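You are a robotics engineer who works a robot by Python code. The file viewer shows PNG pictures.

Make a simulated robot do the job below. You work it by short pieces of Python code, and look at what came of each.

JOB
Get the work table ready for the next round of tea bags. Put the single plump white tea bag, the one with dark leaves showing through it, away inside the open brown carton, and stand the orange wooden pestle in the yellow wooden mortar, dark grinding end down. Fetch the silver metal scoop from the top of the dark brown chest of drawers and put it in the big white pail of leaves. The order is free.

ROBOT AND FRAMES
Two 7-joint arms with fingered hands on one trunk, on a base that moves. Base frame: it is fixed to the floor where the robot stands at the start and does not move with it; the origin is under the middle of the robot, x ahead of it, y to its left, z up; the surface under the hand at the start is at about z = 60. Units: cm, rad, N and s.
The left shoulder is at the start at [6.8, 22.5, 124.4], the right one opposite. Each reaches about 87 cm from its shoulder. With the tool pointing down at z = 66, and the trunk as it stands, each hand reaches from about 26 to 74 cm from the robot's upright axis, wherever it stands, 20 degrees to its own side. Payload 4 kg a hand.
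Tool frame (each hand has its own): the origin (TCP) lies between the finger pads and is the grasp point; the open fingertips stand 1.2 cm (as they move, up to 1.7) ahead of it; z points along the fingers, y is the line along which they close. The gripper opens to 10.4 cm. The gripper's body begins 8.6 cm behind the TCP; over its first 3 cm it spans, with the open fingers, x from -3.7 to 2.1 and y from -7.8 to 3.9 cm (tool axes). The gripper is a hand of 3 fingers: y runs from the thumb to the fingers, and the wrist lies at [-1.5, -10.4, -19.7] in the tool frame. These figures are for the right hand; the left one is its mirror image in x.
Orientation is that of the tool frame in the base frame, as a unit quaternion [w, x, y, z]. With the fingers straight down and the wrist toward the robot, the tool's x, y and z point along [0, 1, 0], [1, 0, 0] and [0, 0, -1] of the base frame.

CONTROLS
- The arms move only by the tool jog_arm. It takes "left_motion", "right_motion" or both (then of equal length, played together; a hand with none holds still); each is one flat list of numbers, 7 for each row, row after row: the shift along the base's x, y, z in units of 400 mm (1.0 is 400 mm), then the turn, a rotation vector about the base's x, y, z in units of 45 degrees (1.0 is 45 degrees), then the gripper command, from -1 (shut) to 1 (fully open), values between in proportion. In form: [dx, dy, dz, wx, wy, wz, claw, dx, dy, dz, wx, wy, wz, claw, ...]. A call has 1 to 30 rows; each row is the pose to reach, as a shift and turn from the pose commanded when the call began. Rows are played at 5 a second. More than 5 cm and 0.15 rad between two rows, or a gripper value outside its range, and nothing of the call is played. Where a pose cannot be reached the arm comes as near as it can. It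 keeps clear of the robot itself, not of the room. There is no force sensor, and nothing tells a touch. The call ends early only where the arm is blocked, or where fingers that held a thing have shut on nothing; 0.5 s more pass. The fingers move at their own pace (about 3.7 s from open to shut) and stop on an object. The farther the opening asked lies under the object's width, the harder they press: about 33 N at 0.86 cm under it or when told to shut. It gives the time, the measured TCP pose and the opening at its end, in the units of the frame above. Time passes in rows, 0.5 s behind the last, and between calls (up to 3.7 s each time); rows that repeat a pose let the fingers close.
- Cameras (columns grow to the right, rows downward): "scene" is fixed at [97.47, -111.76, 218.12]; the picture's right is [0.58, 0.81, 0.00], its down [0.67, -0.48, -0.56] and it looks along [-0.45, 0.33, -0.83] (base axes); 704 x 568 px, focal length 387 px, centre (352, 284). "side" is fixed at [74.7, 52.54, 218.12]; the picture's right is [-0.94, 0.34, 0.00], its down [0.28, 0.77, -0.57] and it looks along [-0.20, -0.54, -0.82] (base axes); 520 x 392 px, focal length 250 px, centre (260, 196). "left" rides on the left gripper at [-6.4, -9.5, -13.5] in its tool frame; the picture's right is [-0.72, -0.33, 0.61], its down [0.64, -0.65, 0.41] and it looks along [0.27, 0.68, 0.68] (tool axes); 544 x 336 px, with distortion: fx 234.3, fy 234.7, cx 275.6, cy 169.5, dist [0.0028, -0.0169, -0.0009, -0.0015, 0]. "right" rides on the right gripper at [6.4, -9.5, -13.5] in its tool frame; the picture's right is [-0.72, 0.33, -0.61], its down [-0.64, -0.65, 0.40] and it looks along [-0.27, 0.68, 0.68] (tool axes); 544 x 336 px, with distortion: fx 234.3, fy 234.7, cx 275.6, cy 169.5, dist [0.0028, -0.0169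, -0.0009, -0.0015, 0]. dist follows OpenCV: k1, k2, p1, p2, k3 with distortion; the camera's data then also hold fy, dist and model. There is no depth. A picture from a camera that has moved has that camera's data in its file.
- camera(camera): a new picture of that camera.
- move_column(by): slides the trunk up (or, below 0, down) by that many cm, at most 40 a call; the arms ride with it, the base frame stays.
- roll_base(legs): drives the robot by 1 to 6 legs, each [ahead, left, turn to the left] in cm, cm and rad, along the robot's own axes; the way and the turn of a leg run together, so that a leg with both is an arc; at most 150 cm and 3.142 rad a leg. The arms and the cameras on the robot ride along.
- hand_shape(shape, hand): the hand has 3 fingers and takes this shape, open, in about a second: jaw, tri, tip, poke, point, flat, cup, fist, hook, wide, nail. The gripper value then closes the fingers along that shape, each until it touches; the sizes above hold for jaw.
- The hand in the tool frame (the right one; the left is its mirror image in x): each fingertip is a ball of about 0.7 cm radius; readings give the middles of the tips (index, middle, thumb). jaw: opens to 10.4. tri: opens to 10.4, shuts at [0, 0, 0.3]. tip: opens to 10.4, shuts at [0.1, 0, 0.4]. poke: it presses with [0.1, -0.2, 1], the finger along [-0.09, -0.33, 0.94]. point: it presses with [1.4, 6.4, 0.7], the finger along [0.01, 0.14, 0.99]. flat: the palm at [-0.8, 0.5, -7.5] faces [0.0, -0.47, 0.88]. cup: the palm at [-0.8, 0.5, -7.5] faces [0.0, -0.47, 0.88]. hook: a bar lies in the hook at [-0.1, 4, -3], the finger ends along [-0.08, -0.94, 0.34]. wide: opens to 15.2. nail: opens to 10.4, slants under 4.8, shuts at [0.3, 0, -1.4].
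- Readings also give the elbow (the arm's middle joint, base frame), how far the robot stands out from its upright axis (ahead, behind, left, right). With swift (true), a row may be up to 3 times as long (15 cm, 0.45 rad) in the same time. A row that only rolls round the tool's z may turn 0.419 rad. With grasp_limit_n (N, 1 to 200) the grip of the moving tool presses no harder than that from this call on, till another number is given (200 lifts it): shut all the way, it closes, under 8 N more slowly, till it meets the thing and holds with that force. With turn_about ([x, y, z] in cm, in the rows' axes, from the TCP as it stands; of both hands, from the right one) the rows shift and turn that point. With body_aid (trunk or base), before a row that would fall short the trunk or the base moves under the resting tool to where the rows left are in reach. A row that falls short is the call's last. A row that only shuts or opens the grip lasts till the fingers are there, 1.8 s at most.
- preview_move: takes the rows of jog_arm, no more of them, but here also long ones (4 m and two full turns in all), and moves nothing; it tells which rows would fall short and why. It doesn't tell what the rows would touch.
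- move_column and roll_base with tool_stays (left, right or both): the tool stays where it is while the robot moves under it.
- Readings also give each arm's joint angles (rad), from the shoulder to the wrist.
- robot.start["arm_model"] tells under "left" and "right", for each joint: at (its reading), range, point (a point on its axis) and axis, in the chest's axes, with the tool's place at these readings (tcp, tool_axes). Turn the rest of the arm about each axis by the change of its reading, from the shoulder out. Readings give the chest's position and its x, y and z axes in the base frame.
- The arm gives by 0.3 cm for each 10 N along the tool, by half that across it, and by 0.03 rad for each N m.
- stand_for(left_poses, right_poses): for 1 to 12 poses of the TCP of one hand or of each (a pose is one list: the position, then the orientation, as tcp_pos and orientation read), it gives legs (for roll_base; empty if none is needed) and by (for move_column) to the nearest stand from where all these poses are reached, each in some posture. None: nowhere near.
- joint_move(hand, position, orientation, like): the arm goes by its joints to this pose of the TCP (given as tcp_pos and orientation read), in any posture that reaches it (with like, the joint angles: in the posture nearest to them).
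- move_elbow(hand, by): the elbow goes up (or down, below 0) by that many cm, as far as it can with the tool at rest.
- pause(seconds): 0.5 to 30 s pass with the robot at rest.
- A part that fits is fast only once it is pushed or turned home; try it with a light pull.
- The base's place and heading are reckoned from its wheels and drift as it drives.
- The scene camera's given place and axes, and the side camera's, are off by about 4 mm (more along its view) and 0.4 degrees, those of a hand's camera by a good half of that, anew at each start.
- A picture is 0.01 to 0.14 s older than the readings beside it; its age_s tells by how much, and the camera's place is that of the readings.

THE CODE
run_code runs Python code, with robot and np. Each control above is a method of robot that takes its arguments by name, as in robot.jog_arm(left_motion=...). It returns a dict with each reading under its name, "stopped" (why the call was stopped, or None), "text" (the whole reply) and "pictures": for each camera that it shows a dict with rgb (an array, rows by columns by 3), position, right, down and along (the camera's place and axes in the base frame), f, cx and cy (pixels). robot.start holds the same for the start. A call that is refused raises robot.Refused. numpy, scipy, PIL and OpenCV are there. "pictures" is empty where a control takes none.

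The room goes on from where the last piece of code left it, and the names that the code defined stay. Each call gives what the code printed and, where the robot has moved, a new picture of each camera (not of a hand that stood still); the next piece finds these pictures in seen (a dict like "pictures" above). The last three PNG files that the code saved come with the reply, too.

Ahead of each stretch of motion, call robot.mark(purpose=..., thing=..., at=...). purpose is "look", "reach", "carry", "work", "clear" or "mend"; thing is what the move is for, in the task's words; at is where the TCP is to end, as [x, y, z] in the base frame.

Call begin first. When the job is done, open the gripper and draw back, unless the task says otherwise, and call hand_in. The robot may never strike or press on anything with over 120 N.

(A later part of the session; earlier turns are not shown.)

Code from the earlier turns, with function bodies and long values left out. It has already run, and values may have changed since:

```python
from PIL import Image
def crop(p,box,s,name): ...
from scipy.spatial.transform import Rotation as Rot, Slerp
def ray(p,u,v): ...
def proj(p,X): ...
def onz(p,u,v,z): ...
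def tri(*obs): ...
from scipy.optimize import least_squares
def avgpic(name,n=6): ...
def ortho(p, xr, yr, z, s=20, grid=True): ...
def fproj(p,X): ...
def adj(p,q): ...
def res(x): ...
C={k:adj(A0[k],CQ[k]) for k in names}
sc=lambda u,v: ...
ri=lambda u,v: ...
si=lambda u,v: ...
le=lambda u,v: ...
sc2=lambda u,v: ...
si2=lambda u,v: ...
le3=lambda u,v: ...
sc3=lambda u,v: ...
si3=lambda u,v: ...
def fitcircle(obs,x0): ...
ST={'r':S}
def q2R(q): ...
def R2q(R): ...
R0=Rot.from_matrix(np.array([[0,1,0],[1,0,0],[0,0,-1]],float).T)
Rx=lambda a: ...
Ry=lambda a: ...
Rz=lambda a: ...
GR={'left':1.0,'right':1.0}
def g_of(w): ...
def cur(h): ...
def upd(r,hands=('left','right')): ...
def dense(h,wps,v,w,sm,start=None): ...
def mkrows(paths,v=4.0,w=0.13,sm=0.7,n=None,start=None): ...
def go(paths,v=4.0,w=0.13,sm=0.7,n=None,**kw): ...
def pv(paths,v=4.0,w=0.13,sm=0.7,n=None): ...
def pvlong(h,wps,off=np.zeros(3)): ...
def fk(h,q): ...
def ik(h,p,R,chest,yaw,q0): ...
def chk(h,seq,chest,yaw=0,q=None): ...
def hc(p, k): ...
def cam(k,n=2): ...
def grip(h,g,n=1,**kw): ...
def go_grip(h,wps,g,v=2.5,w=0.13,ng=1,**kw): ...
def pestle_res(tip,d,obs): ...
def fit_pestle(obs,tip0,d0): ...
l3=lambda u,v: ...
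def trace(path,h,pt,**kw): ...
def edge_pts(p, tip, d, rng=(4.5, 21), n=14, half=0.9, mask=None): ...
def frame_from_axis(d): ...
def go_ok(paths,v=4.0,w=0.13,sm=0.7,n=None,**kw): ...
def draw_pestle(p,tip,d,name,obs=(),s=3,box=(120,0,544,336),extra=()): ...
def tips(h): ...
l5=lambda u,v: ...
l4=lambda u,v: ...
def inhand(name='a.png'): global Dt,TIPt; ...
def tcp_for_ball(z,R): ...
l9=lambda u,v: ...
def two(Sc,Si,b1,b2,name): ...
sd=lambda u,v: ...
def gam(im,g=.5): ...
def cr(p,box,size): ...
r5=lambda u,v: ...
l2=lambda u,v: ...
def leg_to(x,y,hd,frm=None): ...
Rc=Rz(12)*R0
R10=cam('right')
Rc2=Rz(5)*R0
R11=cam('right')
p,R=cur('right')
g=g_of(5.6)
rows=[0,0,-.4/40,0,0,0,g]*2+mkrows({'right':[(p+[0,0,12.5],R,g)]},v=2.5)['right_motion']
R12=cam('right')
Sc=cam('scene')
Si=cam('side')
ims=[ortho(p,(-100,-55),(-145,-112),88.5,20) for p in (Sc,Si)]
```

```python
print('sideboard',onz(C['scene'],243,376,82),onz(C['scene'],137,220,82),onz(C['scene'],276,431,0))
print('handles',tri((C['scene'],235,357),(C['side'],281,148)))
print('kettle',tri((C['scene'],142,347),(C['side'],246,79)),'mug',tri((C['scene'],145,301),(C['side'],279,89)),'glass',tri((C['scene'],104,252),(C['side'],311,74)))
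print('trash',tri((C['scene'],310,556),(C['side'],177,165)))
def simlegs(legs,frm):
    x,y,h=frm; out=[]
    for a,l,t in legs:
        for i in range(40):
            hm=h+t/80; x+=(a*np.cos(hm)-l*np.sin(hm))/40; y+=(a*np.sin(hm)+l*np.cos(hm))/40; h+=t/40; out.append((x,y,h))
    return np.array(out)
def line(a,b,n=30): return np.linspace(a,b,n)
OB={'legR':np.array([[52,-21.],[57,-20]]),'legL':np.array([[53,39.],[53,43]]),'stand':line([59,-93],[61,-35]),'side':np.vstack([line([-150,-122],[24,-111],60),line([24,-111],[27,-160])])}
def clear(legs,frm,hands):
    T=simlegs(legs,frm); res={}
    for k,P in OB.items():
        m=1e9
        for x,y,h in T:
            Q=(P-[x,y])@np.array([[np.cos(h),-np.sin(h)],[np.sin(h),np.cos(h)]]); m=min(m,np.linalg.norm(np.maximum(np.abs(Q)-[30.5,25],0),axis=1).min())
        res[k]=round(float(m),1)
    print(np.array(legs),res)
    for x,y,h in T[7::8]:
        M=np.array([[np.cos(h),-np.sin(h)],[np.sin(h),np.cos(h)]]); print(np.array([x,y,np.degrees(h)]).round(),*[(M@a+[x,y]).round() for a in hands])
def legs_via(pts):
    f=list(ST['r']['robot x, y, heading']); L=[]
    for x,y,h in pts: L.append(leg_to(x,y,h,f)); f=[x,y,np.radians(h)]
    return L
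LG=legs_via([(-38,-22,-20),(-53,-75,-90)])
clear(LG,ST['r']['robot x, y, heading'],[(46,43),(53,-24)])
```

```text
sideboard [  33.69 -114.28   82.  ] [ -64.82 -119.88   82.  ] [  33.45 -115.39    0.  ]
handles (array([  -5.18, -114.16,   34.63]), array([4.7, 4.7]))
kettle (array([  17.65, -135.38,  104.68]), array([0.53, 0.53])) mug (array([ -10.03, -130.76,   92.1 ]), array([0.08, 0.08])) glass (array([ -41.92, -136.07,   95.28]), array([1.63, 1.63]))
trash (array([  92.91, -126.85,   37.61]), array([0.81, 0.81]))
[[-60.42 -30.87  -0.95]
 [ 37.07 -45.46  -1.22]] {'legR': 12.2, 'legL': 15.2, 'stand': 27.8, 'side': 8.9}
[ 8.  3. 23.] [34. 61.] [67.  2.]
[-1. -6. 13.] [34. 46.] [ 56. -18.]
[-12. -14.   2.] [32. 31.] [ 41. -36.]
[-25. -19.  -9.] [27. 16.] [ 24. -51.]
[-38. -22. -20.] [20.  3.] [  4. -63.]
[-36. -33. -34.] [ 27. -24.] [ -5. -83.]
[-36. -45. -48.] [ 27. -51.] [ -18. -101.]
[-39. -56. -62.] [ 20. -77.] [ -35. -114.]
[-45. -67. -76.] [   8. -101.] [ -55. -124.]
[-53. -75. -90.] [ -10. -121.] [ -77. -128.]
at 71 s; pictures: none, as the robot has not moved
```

```python
def rel2abs(x,y,z):
    bx,by,h=ST['r']['robot x, y, heading']; return np.array([bx,by,ST['r']['chest position'][2]])+Rz(np.degrees(h)).apply([x,y,z])
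robot.mark(purpose='reach',thing='silver metal scoop',at=[-75.5,-126.2,88.5])
upd(robot.move_column(by=18),[])
hd=np.degrees(ST['r']['robot x, y, heading'][2])
go_ok({'right':[(rel2abs(49,-23,-25),Rz(hd-12.5)*R0,GR['right'])],'left':[(rel2abs(36,29,-22),cur('left')[1],GR['left'])]})
LG=legs_via([(-38,-22,-20),(-53,-74,-90)])
r=upd(robot.roll_base(legs=LG))
R13=cam('right'); crop(R13,(0,60,340,336),3,'b.png')
ims=[ortho(p,(-125,-55),(-160,-112),86,12) for p in (R13,C['scene'])]
Image.fromarray(np.hstack(ims)).save('a.png')
```

```text
t 74.2 stopped None base [16.07, 14.7, 0.597] chest [16.15, 15.14, 124.25]
t 76.2 stopped None base [16.07, 14.7, 0.597] chest [16.12, 15.08, 124.3]
right [69.64, 23.12, 99.2] [0.002, 0.563, 0.827, -0.001] w 5.42 tips [[0.62, 3.55, 0.34], [-1.11, 3.58, 0.43], [-0.04, -3.67, 0.27]] elbow [55.8, -9.14, 102.35] q [0.311, 0.726, -0.262, 2.318, 0.41, -1.812, 0.873]
left [29.47, 58.86, 102.55] [0.557, 0.276, 0.756, -0.205] w 7.76 tips [[-0.61, 4.62, 0.36], [1.12, 4.51, 0.43], [0.02, -4.7, 0.33]] elbow [-19.36, 52.54, 119.93] q [-0.937, 1.218, 0.278, 2.271, -0.138, 0.332, 2.498]
t 83.4 stopped None base [-52.37, -70.99, -1.564] chest [-51.95, -71.03, 124.26]
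left [-23.2, -106.54, 102.43] [0.081, 0.797, 0.112, -0.588] w 7.76 tips [[-0.61, 4.62, 0.36], [1.12, 4.51, 0.43], [0.02, -4.7, 0.33]] elbow [-1.1, -62.48, 120.12] q [-0.937, 1.22, 0.279, 2.271, -0.138, 0.332, 2.498]
right [-75.04, -120.07, 99.11] [-0.001, 0.994, -0.108, -0.001] w 5.42 tips [[0.62, 3.55, 0.34], [-1.11, 3.58, 0.43], [-0.04, -3.67, 0.27]] elbow [-94.4, -90.46, 102.47] q [0.309, 0.726, -0.258, 2.318, 0.414, -1.812, 0.873]
at 83 s; pictures: scene, right, left, side, b.png, a.png
```

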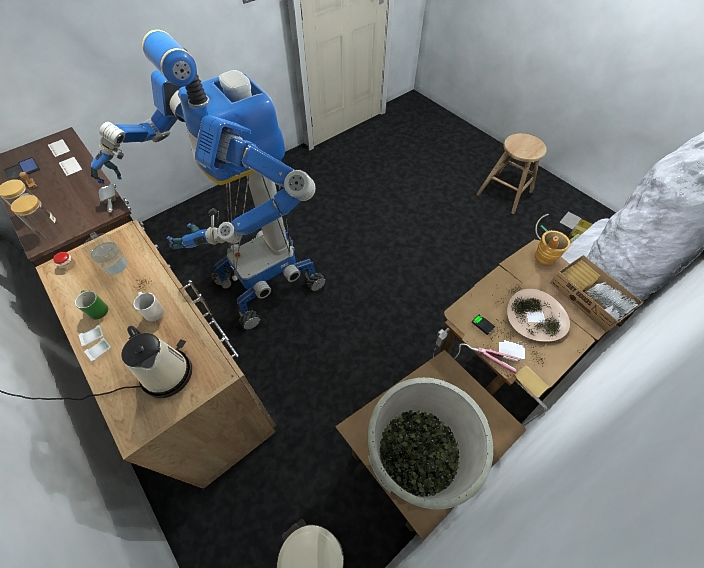

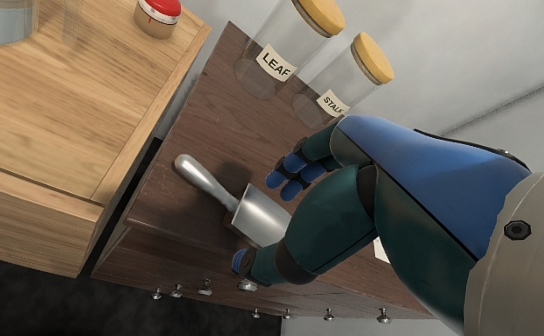

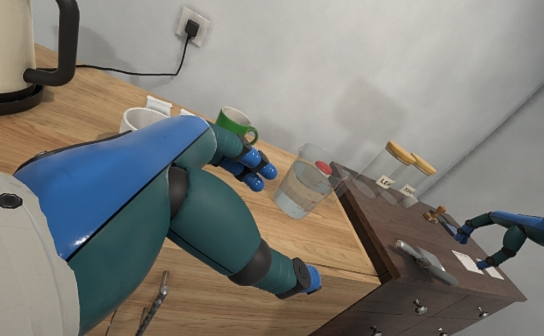

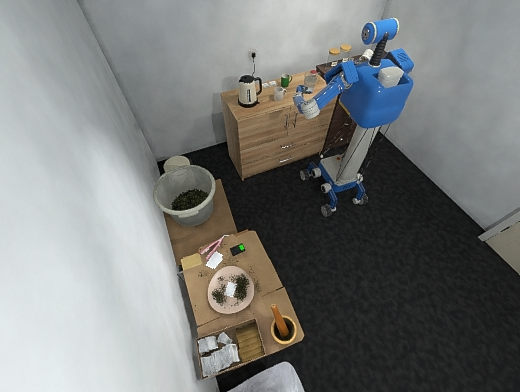

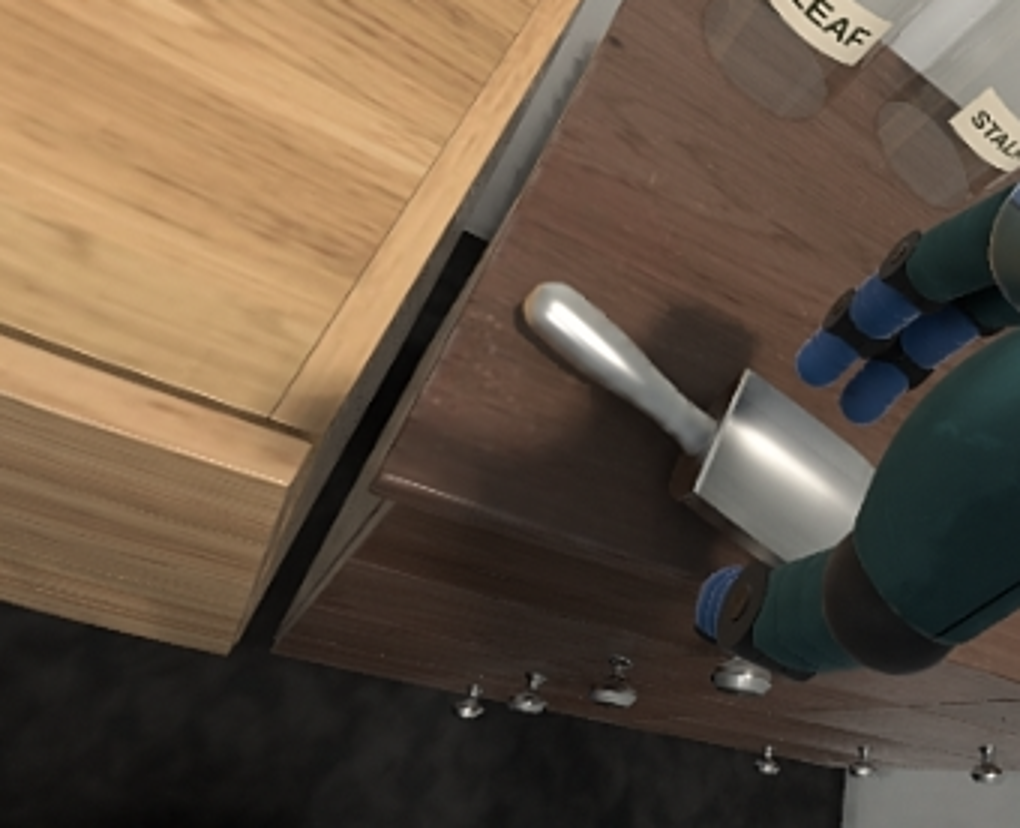

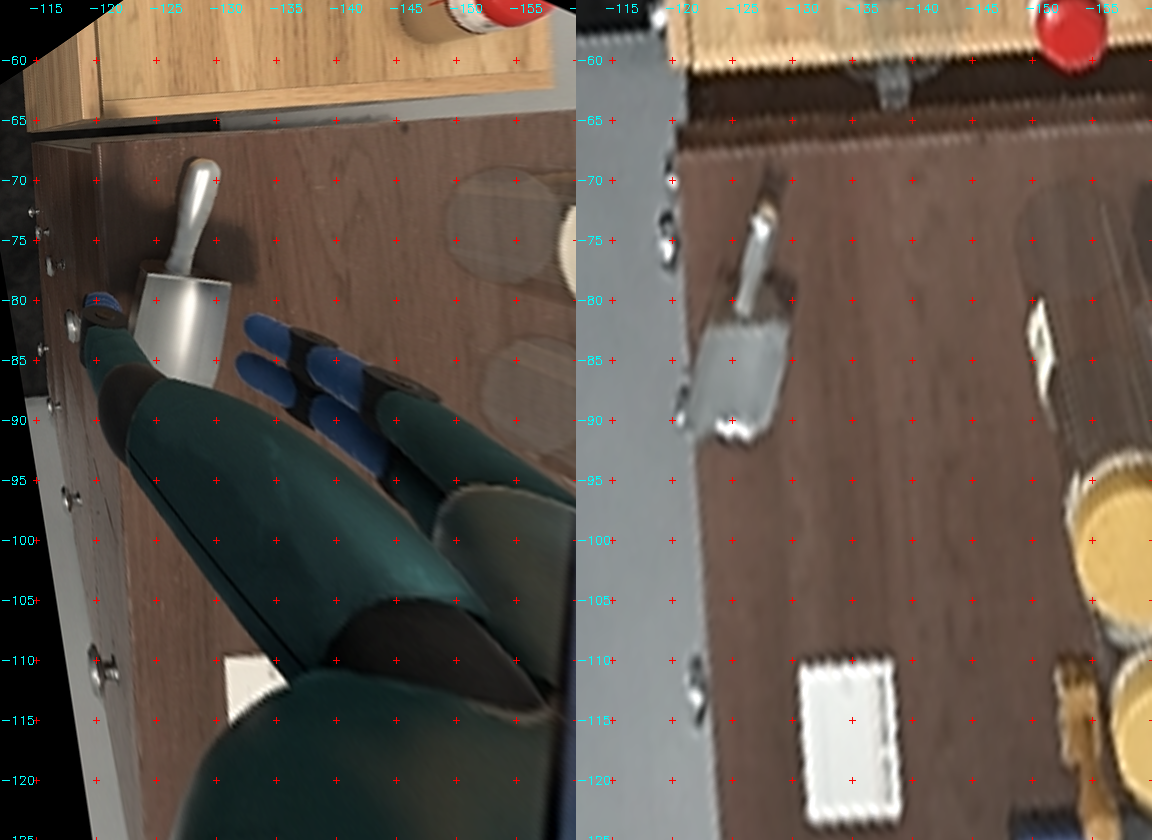

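```python
L13=cam('left',4); crop(L13,(370,220,480,305),11,'a.png'); R13=cam('right',4); crop(R13,(160,140,290,260),9,'b.png')
```

```text
at 83 s; pictures: a.png, b.png
```

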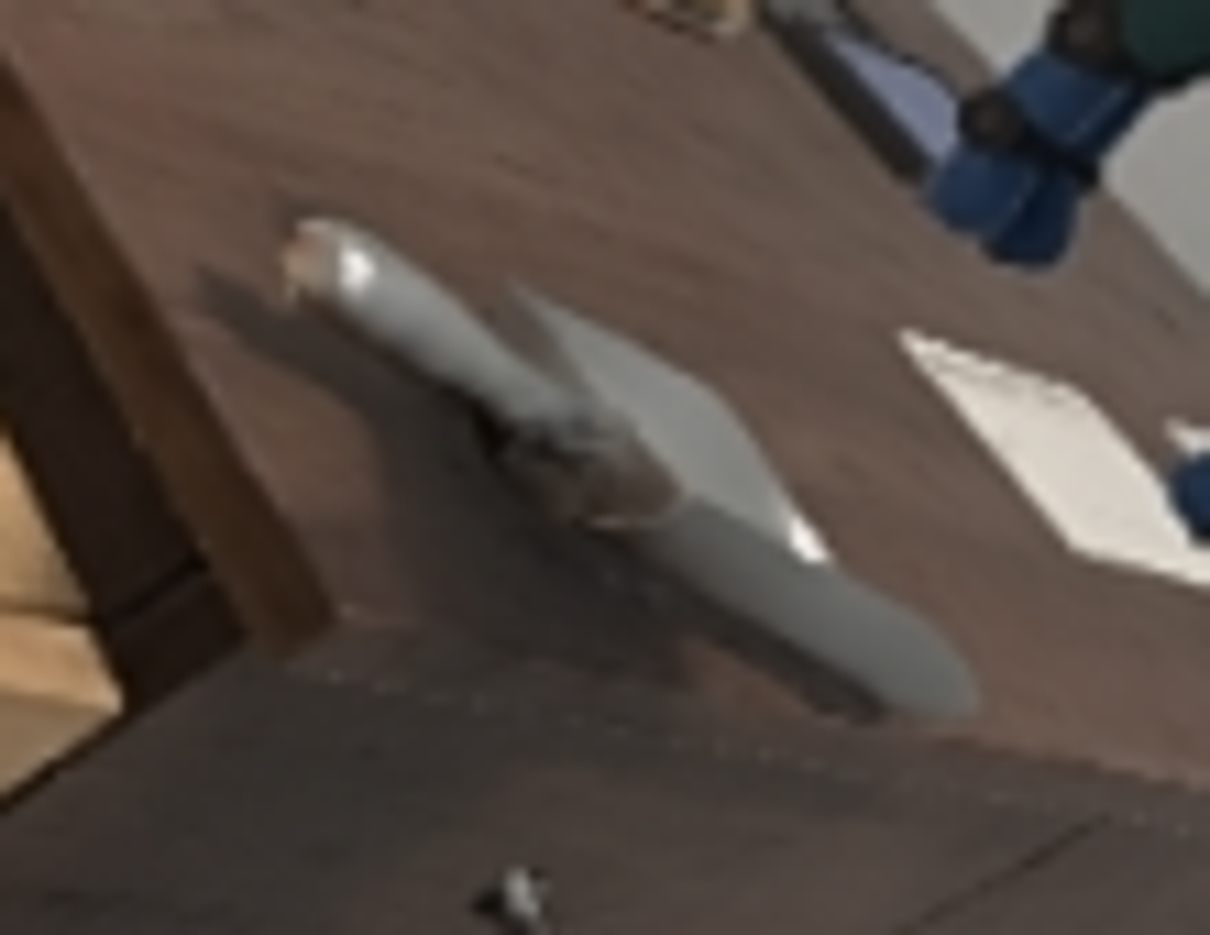

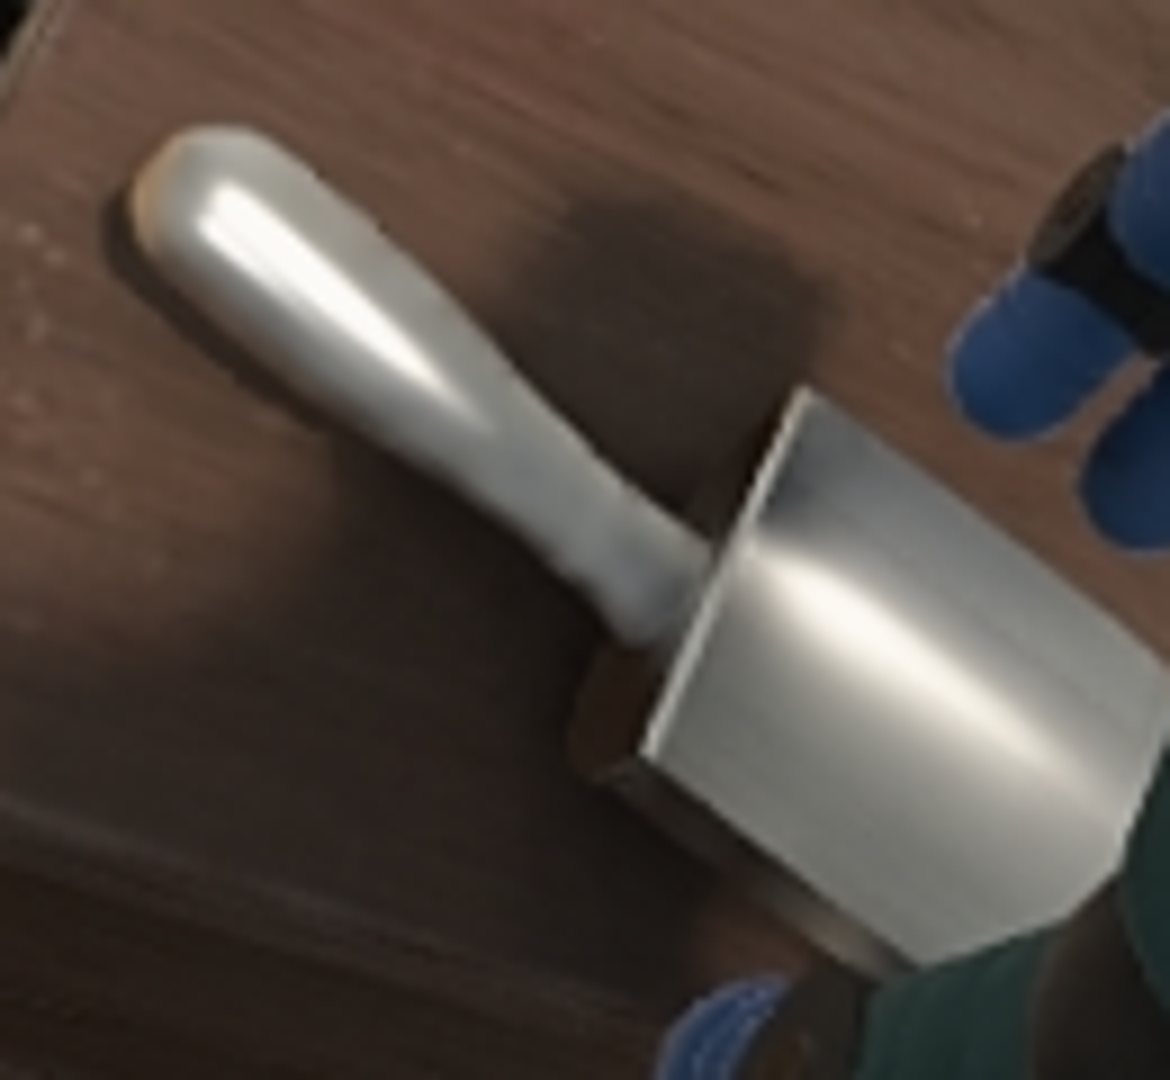

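```python
la=lambda u,v:(L13,370+u/11,220+v/11); ra=lambda u,v:(R13,160+u/9,140+v/9)
print('corner far',tri(la(512,283),ra(803,386)));print('corner near',tri(la(682,492),ra(645,755)))
print('handle end',tri(la(330,262),ra(222,210)));print('root',tri(la(580,425),ra(665,590)))
print('chest corner',tri(la(336,612),(R13,380/3,60+476/3)))
print('paper',tri(la(1072,547),(R13,374.5,257)))
print('right tips in left cam',(fproj(L13,tips('right'))-[370,220])*11)
HS=np.array([0,2.5,5,6.5]); hs=np.linspace(0,6.8,50)
oh=[ra(*q) for q in[(133,205),(160,148),(225,123),(320,180),(450,302),(530,385),(620,472),(190,295),(320,405),(440,478),(540,548)]]+[la(*q) for q in[(320,217),(420,270),(500,345),(335,310),(440,380),(490,405)]]
def hres(x,obs):
    d=x[3:6]/np.linalg.norm(x[3:6]); Cs=x[:3]+hs[:,None]*d; rad=np.interp(hs,HS,x[6:]); out=[]
    for p,u,v in obs:
        o,e=ray(p,u,v); out.append(np.min(np.linalg.norm(np.cross(Cs-o,e),axis=1)-rad))
    return np.concatenate([out,[np.linalg.norm(x[3:6])-1]])
sh=least_squares(hres,[-69.3,-127,89.3,-.96,.2,-.15,1.1,1.1,.85,.75],args=(oh,)); print(np.round(sh.x,3).tolist(),np.std(sh.fun))
```

```text
corner far (array([ -77.51, -129.48,   88.45]), array([0.03, 0.03]))
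corner near (array([ -76.43, -122.9 ,   89.34]), array([0.08, 0.08]))
handle end (array([ -69.09, -127.46,   88.5 ]), array([0.04, 0.04]))
root (array([ -76.47, -125.46,   88.28]), array([0.09, 0.09]))
chest corner (array([ -67.  , -120.35,   85.54]), array([0.01, 0.01]))
paper (array([-110.22, -131.1 ,   85.57]), array([0.15, 0.15]))
right tips in left cam [[ 996.01  194.62]
 [1048.93  231.28]
 [1251.65  496.93]]
[-69.047, -127.275, 88.761, -0.977, 0.167, -0.134, 1.021, 1.023, 0.71, 0.685] 0.05222196459616325
at 83 s; pictures: none, as the robot has not moved
```

```python
def plane(a,b): o,d1=ray(*a); _,d2=ray(*b); n=np.cross(d1,d2); return o,n/np.linalg.norm(n)
def hit(a,pl): o,d=ray(*a); return o+d*((pl[0]-o)@pl[1])/(d@pl[1])
pn=plane(la(682,492),la(900,612)); pf=plane(la(512,283),la(690,378))
N0,N1=hit(ra(645,755),pn),hit(ra(920,962),pn); F0,F1=hit(ra(803,386),pf),hit(ra(1165,660),pf)
print(N0,N1,(N1-N0)/np.linalg.norm(N1-N0)); print(F0,F1,(F1-F0)/np.linalg.norm(F1-F0))
Np=N0+2.0*(N1-N0)/np.linalg.norm(N1-N0); Fp=F0+2.0*(F1-F0)/np.linalg.norm(F1-F0)
ys=(Fp-Np); print('width',np.linalg.norm(ys)); ys/=np.linalg.norm(ys)
xs=-((N1-N0)/np.linalg.norm(N1-N0)+(F1-F0)/np.linalg.norm(F1-F0)); xs-=ys*(xs@ys); xs/=np.linalg.norm(xs)
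zs=np.cross(xs,ys); Rs=Rot.from_matrix(np.stack([xs,ys,zs],1)); Ps=(Np+Fp)/2+.3*zs
print(Ps,Rs.as_matrix())
path={'right':[(Ps-6*zs,Rs,g_of(9)),(Ps-3*zs,Rs,g_of(9))]}
pv(path,v=2.5)
```

```text
[ -76.38 -122.75   89.48] [ -80.91 -121.75   89.5 ] [-0.98  0.21  0.  ]
[ -77.55 -129.59   88.36] [ -85.09 -128.49   88.25] [-0.99  0.14 -0.01]
width 7.1738983630468605
[ -78.92 -125.76   88.61] [[ 0.99 -0.17  0.03]
 [-0.17 -0.97  0.16]
 [ 0.01 -0.16 -0.99]]
{'right_motion': 7}
every row is in reach
right fingertips at the last pose, as now bent (base frame): [[-78.9, -129.6, 90.6], [-80.6, -129.3, 90.6], [-78.3, -122.6, 91.8]]
at 83 s; pictures: scene, side
```

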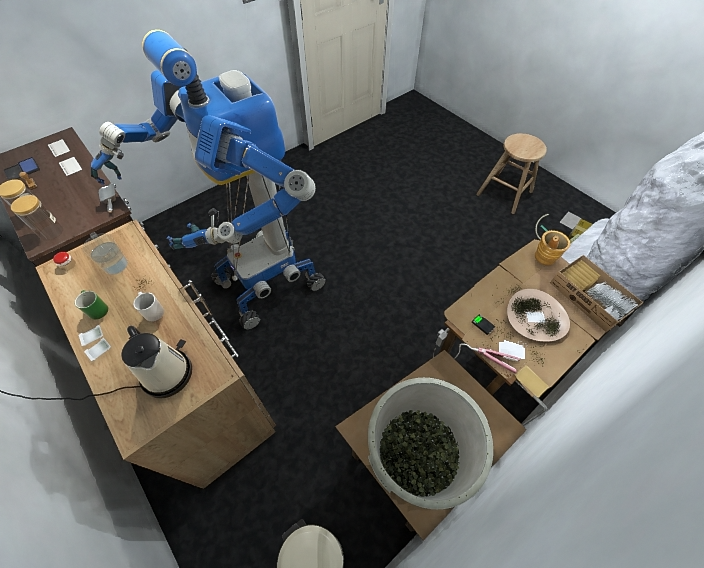

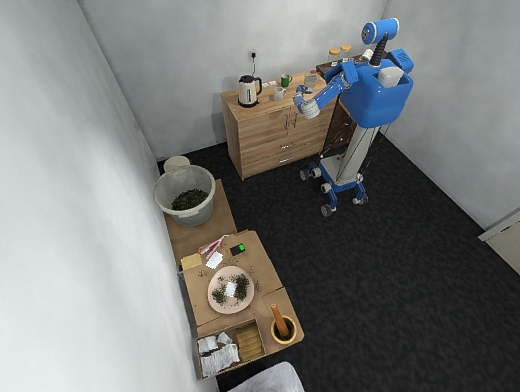

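```python
robot.mark(purpose='reach',thing='silver metal scoop',at=[float(a) for a in Ps])
GR['right']=g_of(9.2)
go_ok({'right':[(Ps-6*zs,Rs,g_of(9.2)),(Ps-2.8*zs,Rs,g_of(9.2))]},v=2.5)
R14=cam('right',3); L14=cam('left',3); crop(R14,(100,70,340,300),5,'a.png'); crop(L14,(370,220,480,305),11,'b.png')
print(tips('right')); print((fproj(R14,[N0,F0,Np,Fp])-[100,70])*5); print((fproj(R14,tips('right'))-[100,70])*5);print((fproj(L14,tips('right'))-[370,220])*11)
```

```text
t 85.0 stopped None base [-52.36, -70.99, -1.564] chest [-51.9, -70.98, 124.27]
right [-79.02, -126.26, 91.57] [-0.077, 0.994, -0.082, 0.011] w 9.15 tips [[0.61, 5.34, 0.44], [-1.07, 5.23, 0.39], [0.07, -5.39, 0.38]] elbow [-93.74, -91.84, 102.22] q [0.347, 0.707, -0.255, 1.908, 0.529, -1.578, 0.663]
[[ -79.26 -131.5    90.31]
 [ -80.9  -131.12   90.37]
 [ -78.07 -120.96   92.03]]
[[541.85 894.37]
 [745.27 551.5 ]
 [649.61 977.11]
 [827.06 617.63]]
[[ 909.72  481.79]
 [ 974.53  543.23]
 [ 671.08 1086.87]]
[[567.72 190.19]
 [618.71 217.91]
 [888.73 527.06]]
at 85 s; pictures: scene, right, side, a.png, b.png
```

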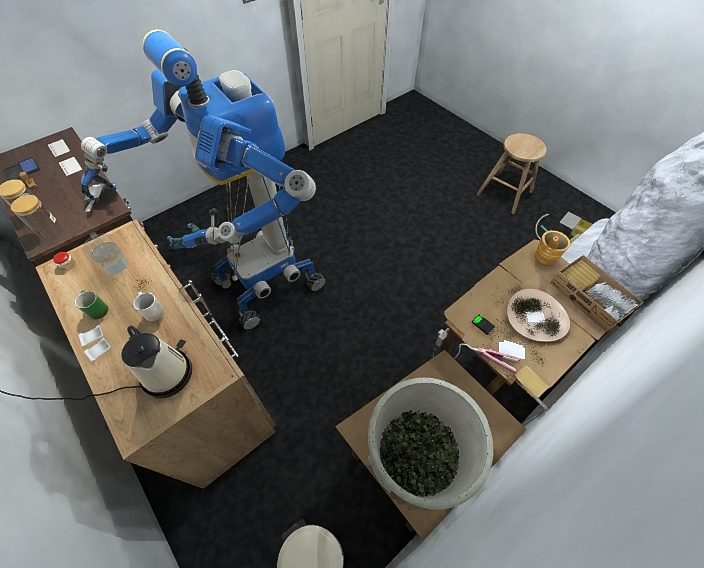

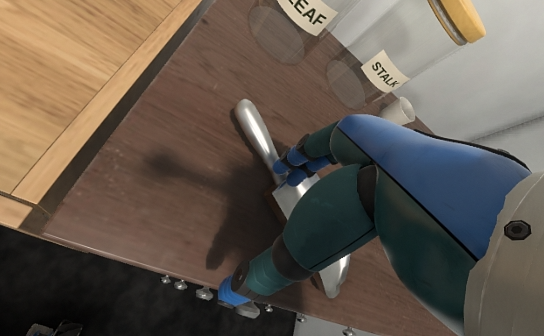

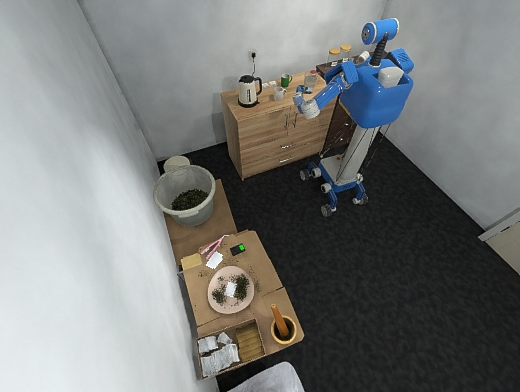

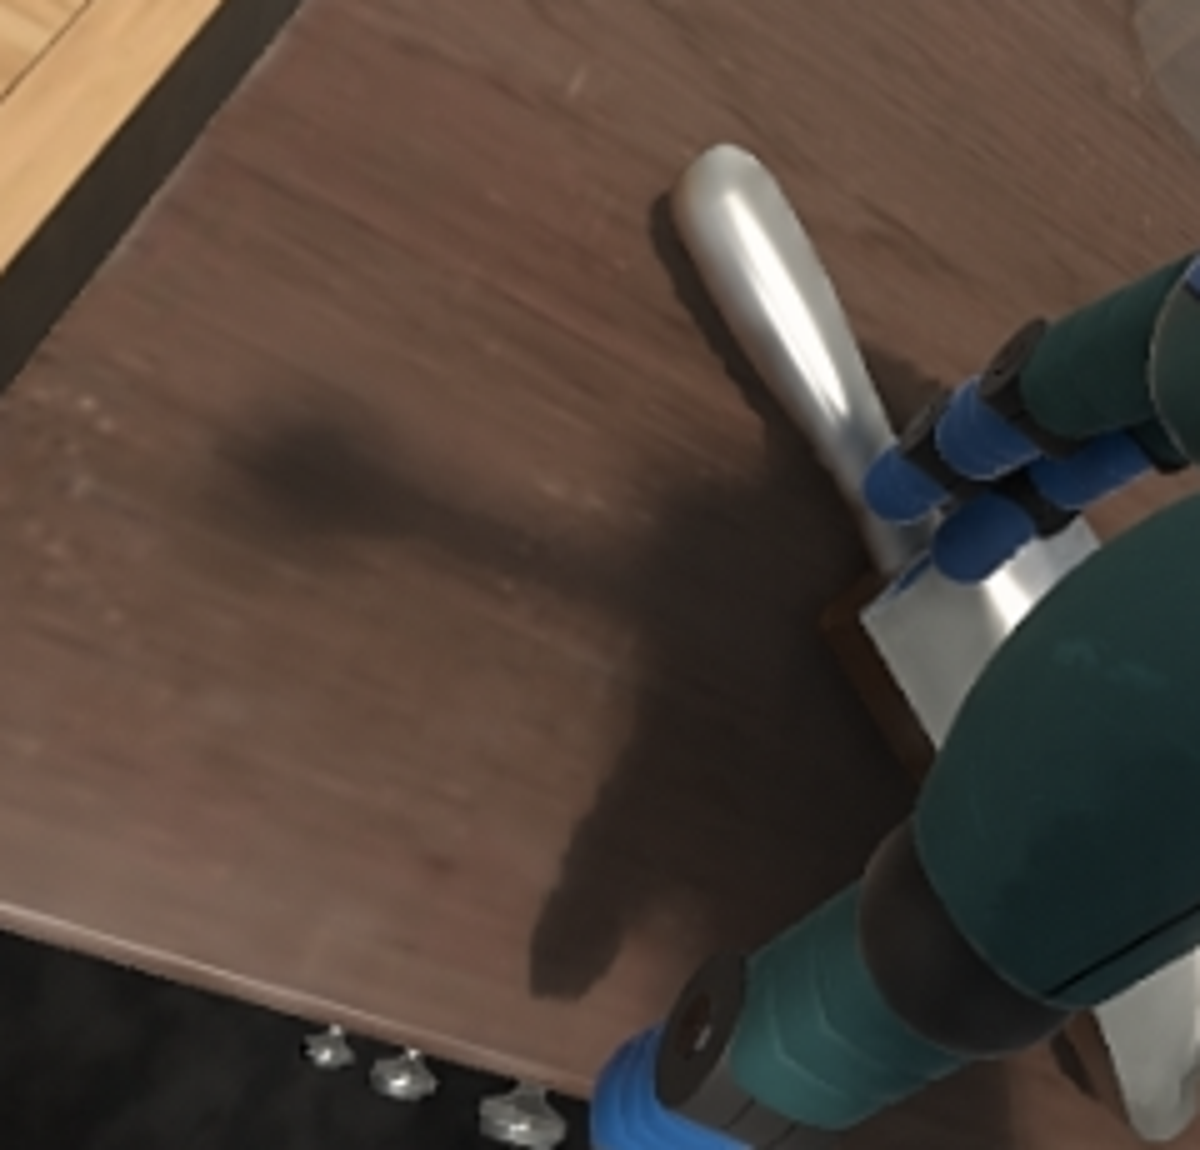

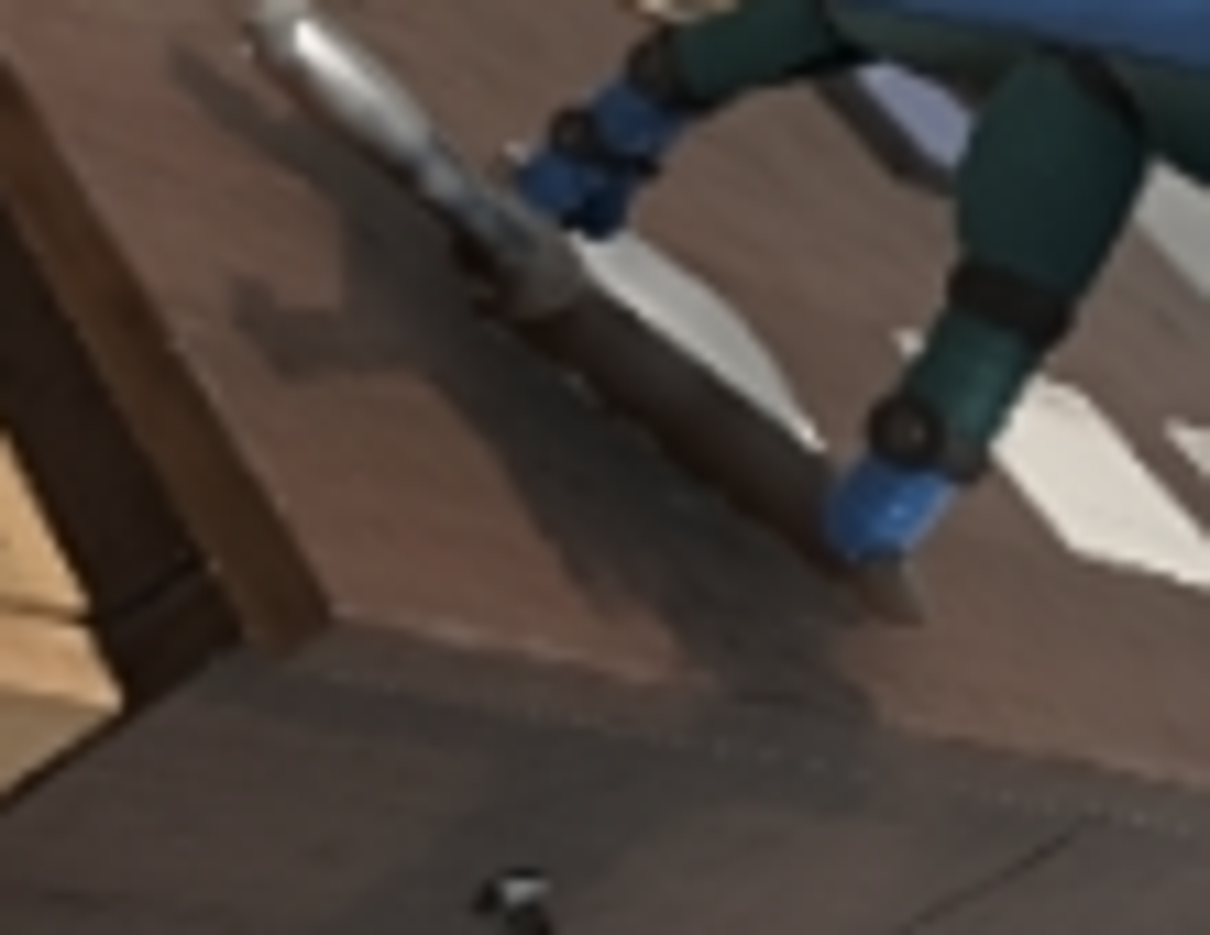

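```python
R15=cam('right',3); L15=cam('left',3); Sc=cam('scene')
print('change',np.abs(R15['rgb'].astype(int)-R14['rgb'])[90:200,225:290].mean())
crop(R15,(215,85,375,310),5,'a.png'); crop(L15,(370,205,480,290),11,'b.png'); 
ims=[ortho(p,(-100,-55),(-150,-112),88.5,16) for p in (R15,Sc,C['scene'])]
Image.fromarray(np.hstack(ims)).save('c.png')
print(ST['r']['text'])
```

```text
change 1.8593473193473193
t: 85.0
left_tcp_pos: [-23.06, -106.44, 102.55]
left_orientation: [0.082, 0.797, 0.112, -0.588]
left_width: 7.76
left_shape: jaw
left_fingertips: [[-0.61, 4.62, 0.36], [1.12, 4.51, 0.43], [0.02, -4.7, 0.33]]
left_joint angles: [-0.941, 1.218, 0.281, 2.272, -0.138, 0.333, 2.498]
left_elbow: [-1.08, -62.28, 119.93]
right_tcp_pos: [-79.02, -126.26, 91.57]
right_orientation: [-0.077, 0.994, -0.082, 0.011]
right_width: 9.15
right_shape: jaw
right_fingertips: [[0.61, 5.34, 0.44], [-1.07, 5.23, 0.39], [0.07, -5.39, 0.38]]
right_joint angles: [0.347, 0.707, -0.255, 1.908, 0.529, -1.578, 0.663]
right_elbow: [-93.74, -91.84, 102.22]
right joints allow a turn about the tool's z of: [0.698, -3.491]
trunk travel left (down, up): [-65.9, 28.1]
robot x, y, heading: [-52.36, -70.99, -1.564]
stands out: [63.0, 32.3, 58.3, 49.8]
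chest position: [-51.9, -70.98, 124.27]
chest axes: [[0.009, -1.0, -0.001], [1.0, 0.009, -0.0006], [0.0006, -0.001, 1.0]]
at 85 s; pictures: a.png, b.png, c.png
```

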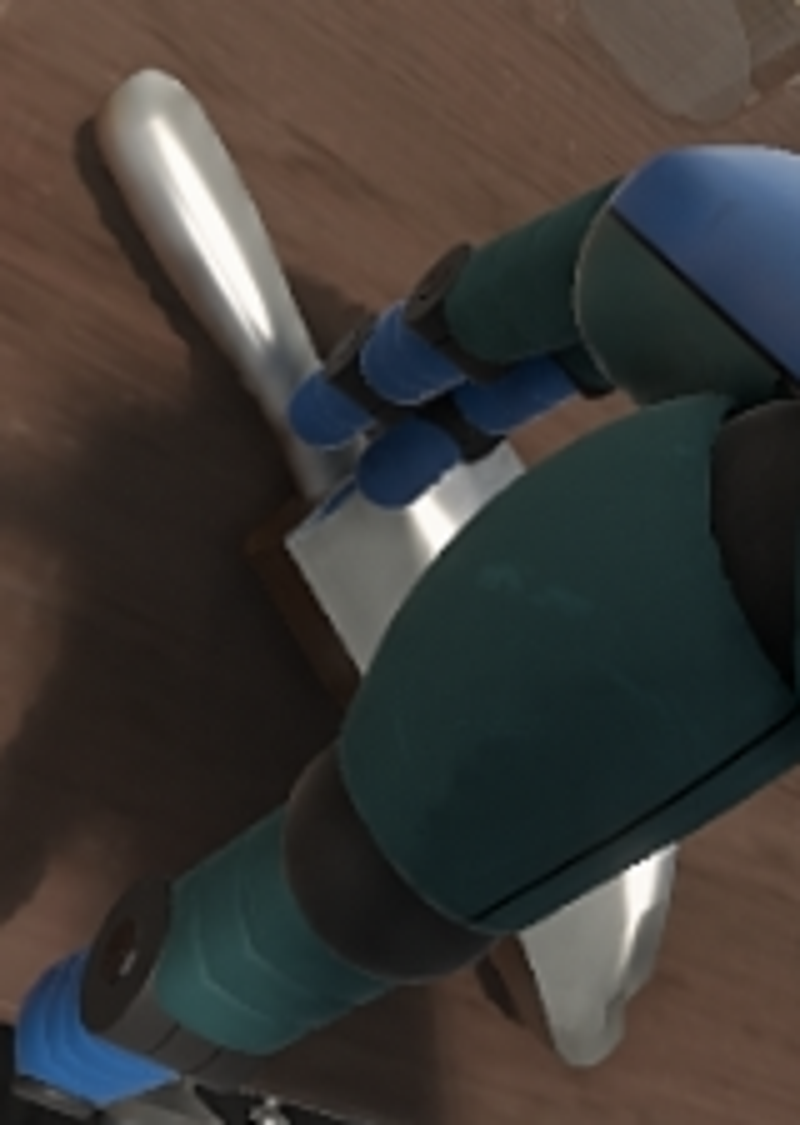

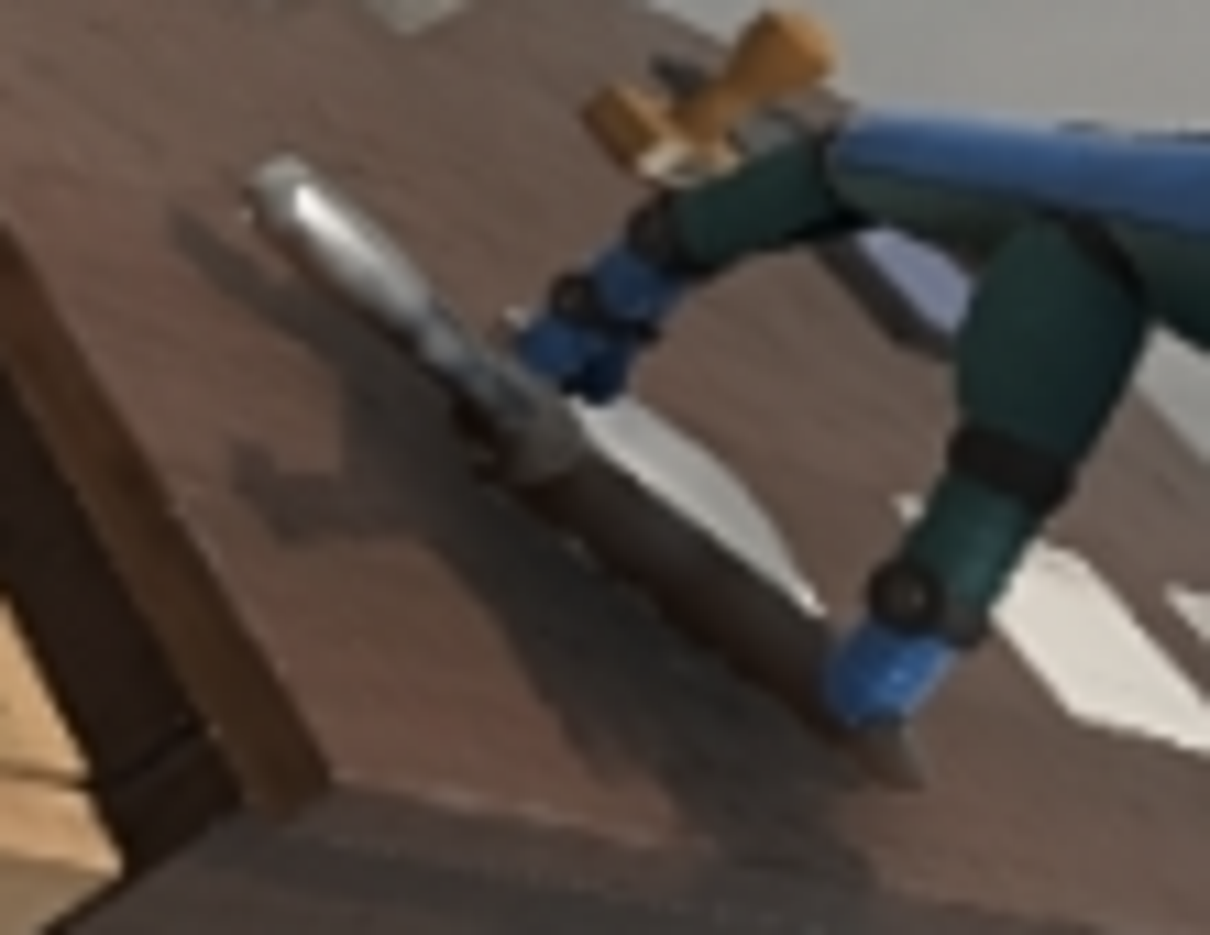

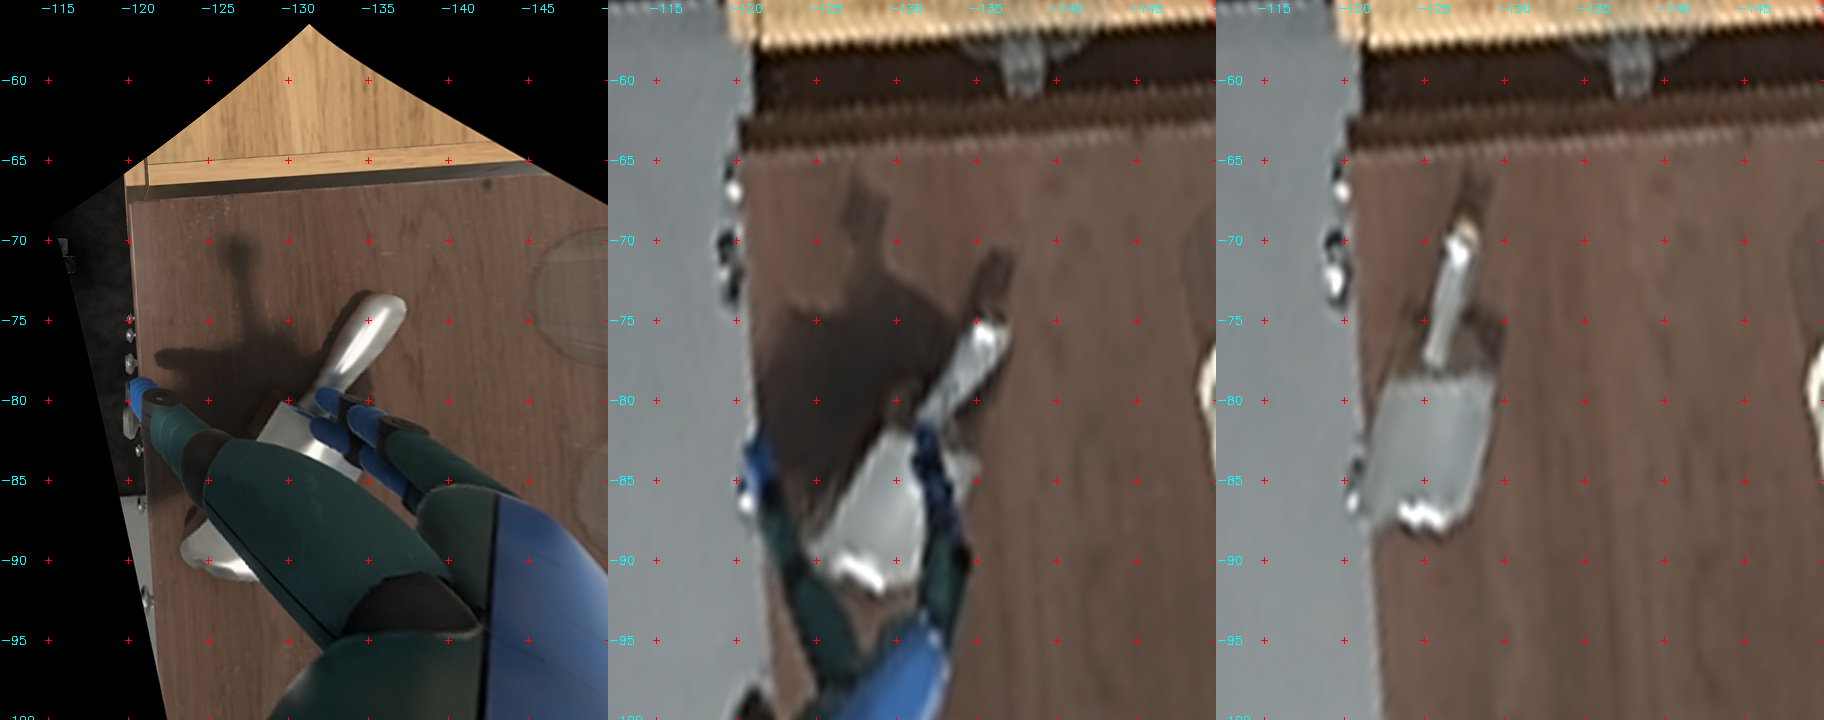

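```python
lb=lambda u,v:(L15,370+u/11,205+v/11); rb=lambda u,v:(R15,215+u/5,85+v/5)
Nn,e1=tri(lb(581,435),rb(285,542)); Fn,e2=tri(lb(505,310),rb(508,440)); Hn,e3=tri(lb(288,197),rb(150,120))
print(Nn,e1,Fn,e2,Hn,e3,np.linalg.norm(Nn-Fn))
No,Fo,Ho=tri(la(682,492),ra(645,755))[0],tri(la(512,283),ra(803,386))[0],tri(la(330,262),ra(222,210))[0]
A=np.array([No,Fo,Ho]);B=np.array([Nn,Fn,Hn])
Rr,err=Rot.align_vectors(B-B.mean(0),A-A.mean(0)); print(Rr.as_rotvec(degrees=True),err,B.mean(0)-A.mean(0))
print('rim dir',onz(*rb(360,675),Nn[2])-onz(*rb(285,542),Nn[2]),onz(*rb(522,935),Nn[2]-.2)-onz(*rb(285,542),Nn[2]))
print('top from two right views',tri((R13,616/3,60+41/3),(R15,*fproj(R15,[-66.55,-142.45,88.5])[0])))
```

```text
[ -79.65 -129.56   89.23] [0.36 0.36] [ -85.27 -136.35   87.37] [0.64 0.64] [ -74.2  -136.1    88.62] [0.09 0.09] 9.010517765945119
[  3.14  -4.61 -18.99] 2.2564187865390073 [-5.36 -7.39 -0.36]
rim dir [-2.29  1.52  0.  ] [-7.31  4.33 -0.2 ]
top from two right views (array([ -65.68, -146.45,   85.41]), array([0.09, 0.09]))
at 85 s; pictures: none, as the robot has not moved
```

```python
B=np.array([onz(*rb(285,542),No[2]),onz(*rb(508,440),Fo[2]),onz(*rb(150,120),Ho[2])]); print(B,np.linalg.norm(B[0]-B[1]),np.linalg.norm(No-Fo))
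ax0=-xs
c0=A.mean(0)
def T(x,P): return Rot.from_rotvec(x[3:]).apply(P-c0)+c0+x[:3]
def rs(x):
    out=[]
    for P,ob,wt in((No,rb(285,542),1),(No,lb(581,435),.5),(Ho,rb(150,120),1),(Ho,lb(288,197),.7)):
        o,d=ray(*ob); out+=list(wt*np.cross(T(x,P)-o,d))
    for P,ob in((No,rb(360,675)),(Fo,rb(508,440)),(Fo,rb(524,467)),(No,lb(700,535)),(No,lb(800,615)),(Fo,lb(640,405))):
        o,d=ray(*ob); a=T(x,P); b=T(x,P+ax0)-a; n=np.cross(b,d); out.append((a-o)@n/np.linalg.norm(n))
    return np.concatenate([out,[x[2]*1.5],x[3:5]*3])
s=least_squares(rs,[-4,-6,0,0,0,-.4]); print(s.x[:3],np.degrees(s.x[3:]),s.fun)
Rs2=Rot.from_rotvec(s.x[3:])*Rs; Ps2=T(s.x,Ps); zs2=Rs2.apply([0,0,1]); print(Ps2,Rs2.as_matrix())
path={'right':[(Ps2-3.6*zs2+np.array([1,1.2,0]),Rs2,g_of(9.2)),(Ps2-2.4*zs2,Rs2,g_of(9.2))]}
pv(path,v=2.2,w=.11); trace(path,'right',ST['r']['right_fingertips'],v=2.2,w=.11)
```

```text
[[ -79.68 -129.13   89.34]
 [ -84.52 -134.72   88.45]
 [ -74.23 -136.09   88.5 ]] 7.441341761952594 6.735383029922922
[-4.58 -6.93  0.05] [ -2.97   1.26 -19.65] [ 0.1   0.1  -0.1  -0.11  0.03  0.26  0.04 -0.03  0.02 -0.06  0.06  0.06  0.2  -0.09 -0.07 -0.07  0.01  0.01  0.07 -0.16  0.07]
[ -82.95 -131.21   88.68] [[ 0.87 -0.49  0.06]
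 [-0.49 -0.87  0.09]
 [ 0.   -0.11 -0.99]]
{'right_motion': 6}
every row is in reach
right fingertips at the last pose, as now bent (base frame): [[-85.1, -136.1, 89.9], [-86.6, -135.2, 89.9], [-80.4, -126.6, 91.1]]
[ -79.37 -126.71   91.65] [ -79.82 -131.94   90.42] [ -81.44 -131.5    90.47] [ -78.21 -121.45   92.08]
[ -80.06 -127.62   91.8 ] [ -80.92 -132.81   90.62] [ -82.51 -132.24   90.68] [ -78.5  -122.46   92.17]
[ -81.   -128.84   91.98] [ -82.4  -133.93   90.88] [ -83.92 -133.2    90.94] [ -78.92 -123.86   92.27]
[ -81.96 -130.06   91.91] [ -83.8  -135.02   90.88] [ -85.25 -134.17   90.93] [ -79.46 -125.28   92.14]
[ -82.71 -130.97   91.42] [ -84.71 -135.87   90.41] [ -86.13 -134.97   90.47] [ -80.04 -126.27   91.62]
[ -83.09 -131.42   91.06] [ -85.14 -136.31   90.06] [ -86.55 -135.39   90.12] [ -80.37 -126.76   91.26]
at 85 s; pictures: scene, side
```

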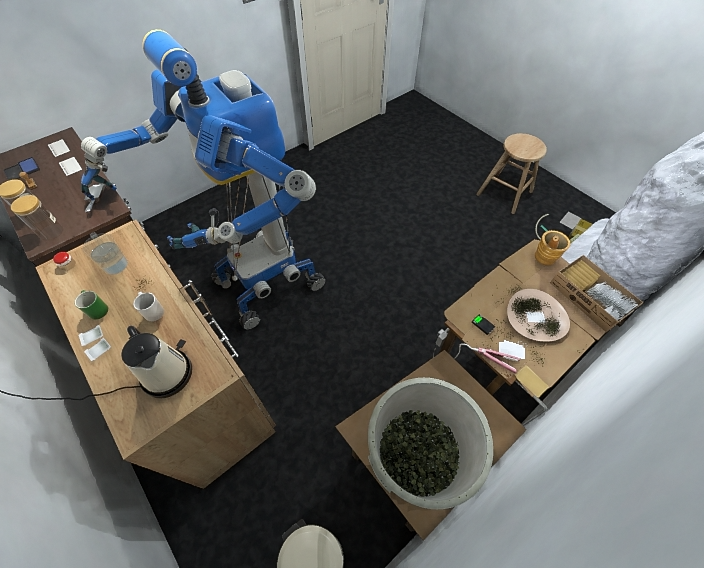

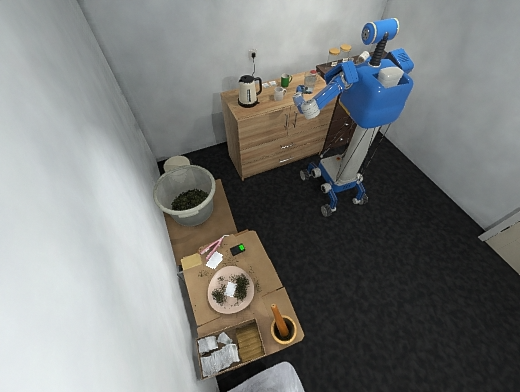

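```python
robot.mark(purpose='reach',thing='silver metal scoop',at=[float(a) for a in Ps2])
p,R=cur('right'); Rh=Slerp([0,1],Rot.concatenate([R,Rs2]))
go_ok({'right':[([-80.2,-127.8,92.9],Rh(.35),g_of(9.2)),([-82.6,-130.8,92.5],Rh(.9),g_of(9.2)),(Ps2-2.4*zs2,Rs2,g_of(9.2))]},v=2.2,w=.11,sm=.4)
R16=cam('right',3); L16=cam('left',3); crop(R16,(100,70,340,300),5,'a.png'); crop(L16,(370,205,480,290),11,'b.png')
print(tips('right')); print((fproj(R16,T(s.x,A))-[100,70])*5); print((fproj(R16,tips('right'))-[100,70])*5);print((fproj(L16,tips('right'))-[370,205])*11)
```

```text
t 86.8 stopped None base [-52.36, -70.99, -1.564] chest [-51.91, -71.03, 124.26]
right [-83.07, -131.31, 90.89] [-0.053, 0.966, -0.255, 0.014] w 9.18 tips [[0.61, 5.34, 0.44], [-1.07, 5.23, 0.39], [0.07, -5.39, 0.38]] elbow [-91.7, -94.52, 102.67] q [0.438, 0.651, -0.25, 1.714, 0.344, -1.599, 0.88]
[[ -85.14 -136.19   89.87]
 [ -86.55 -135.27   89.93]
 [ -80.34 -126.65   91.1 ]]
[[567.85 873.95]
 [765.17 535.95]
 [228.33 355.55]]
[[ 906.61  489.54]
 [ 971.24  550.81]
 [ 665.   1094.03]]
[[586.96 281.19]
 [640.88 320.19]
 [746.22 513.6 ]]
at 87 s; pictures: scene, right, side, a.png, b.png
```

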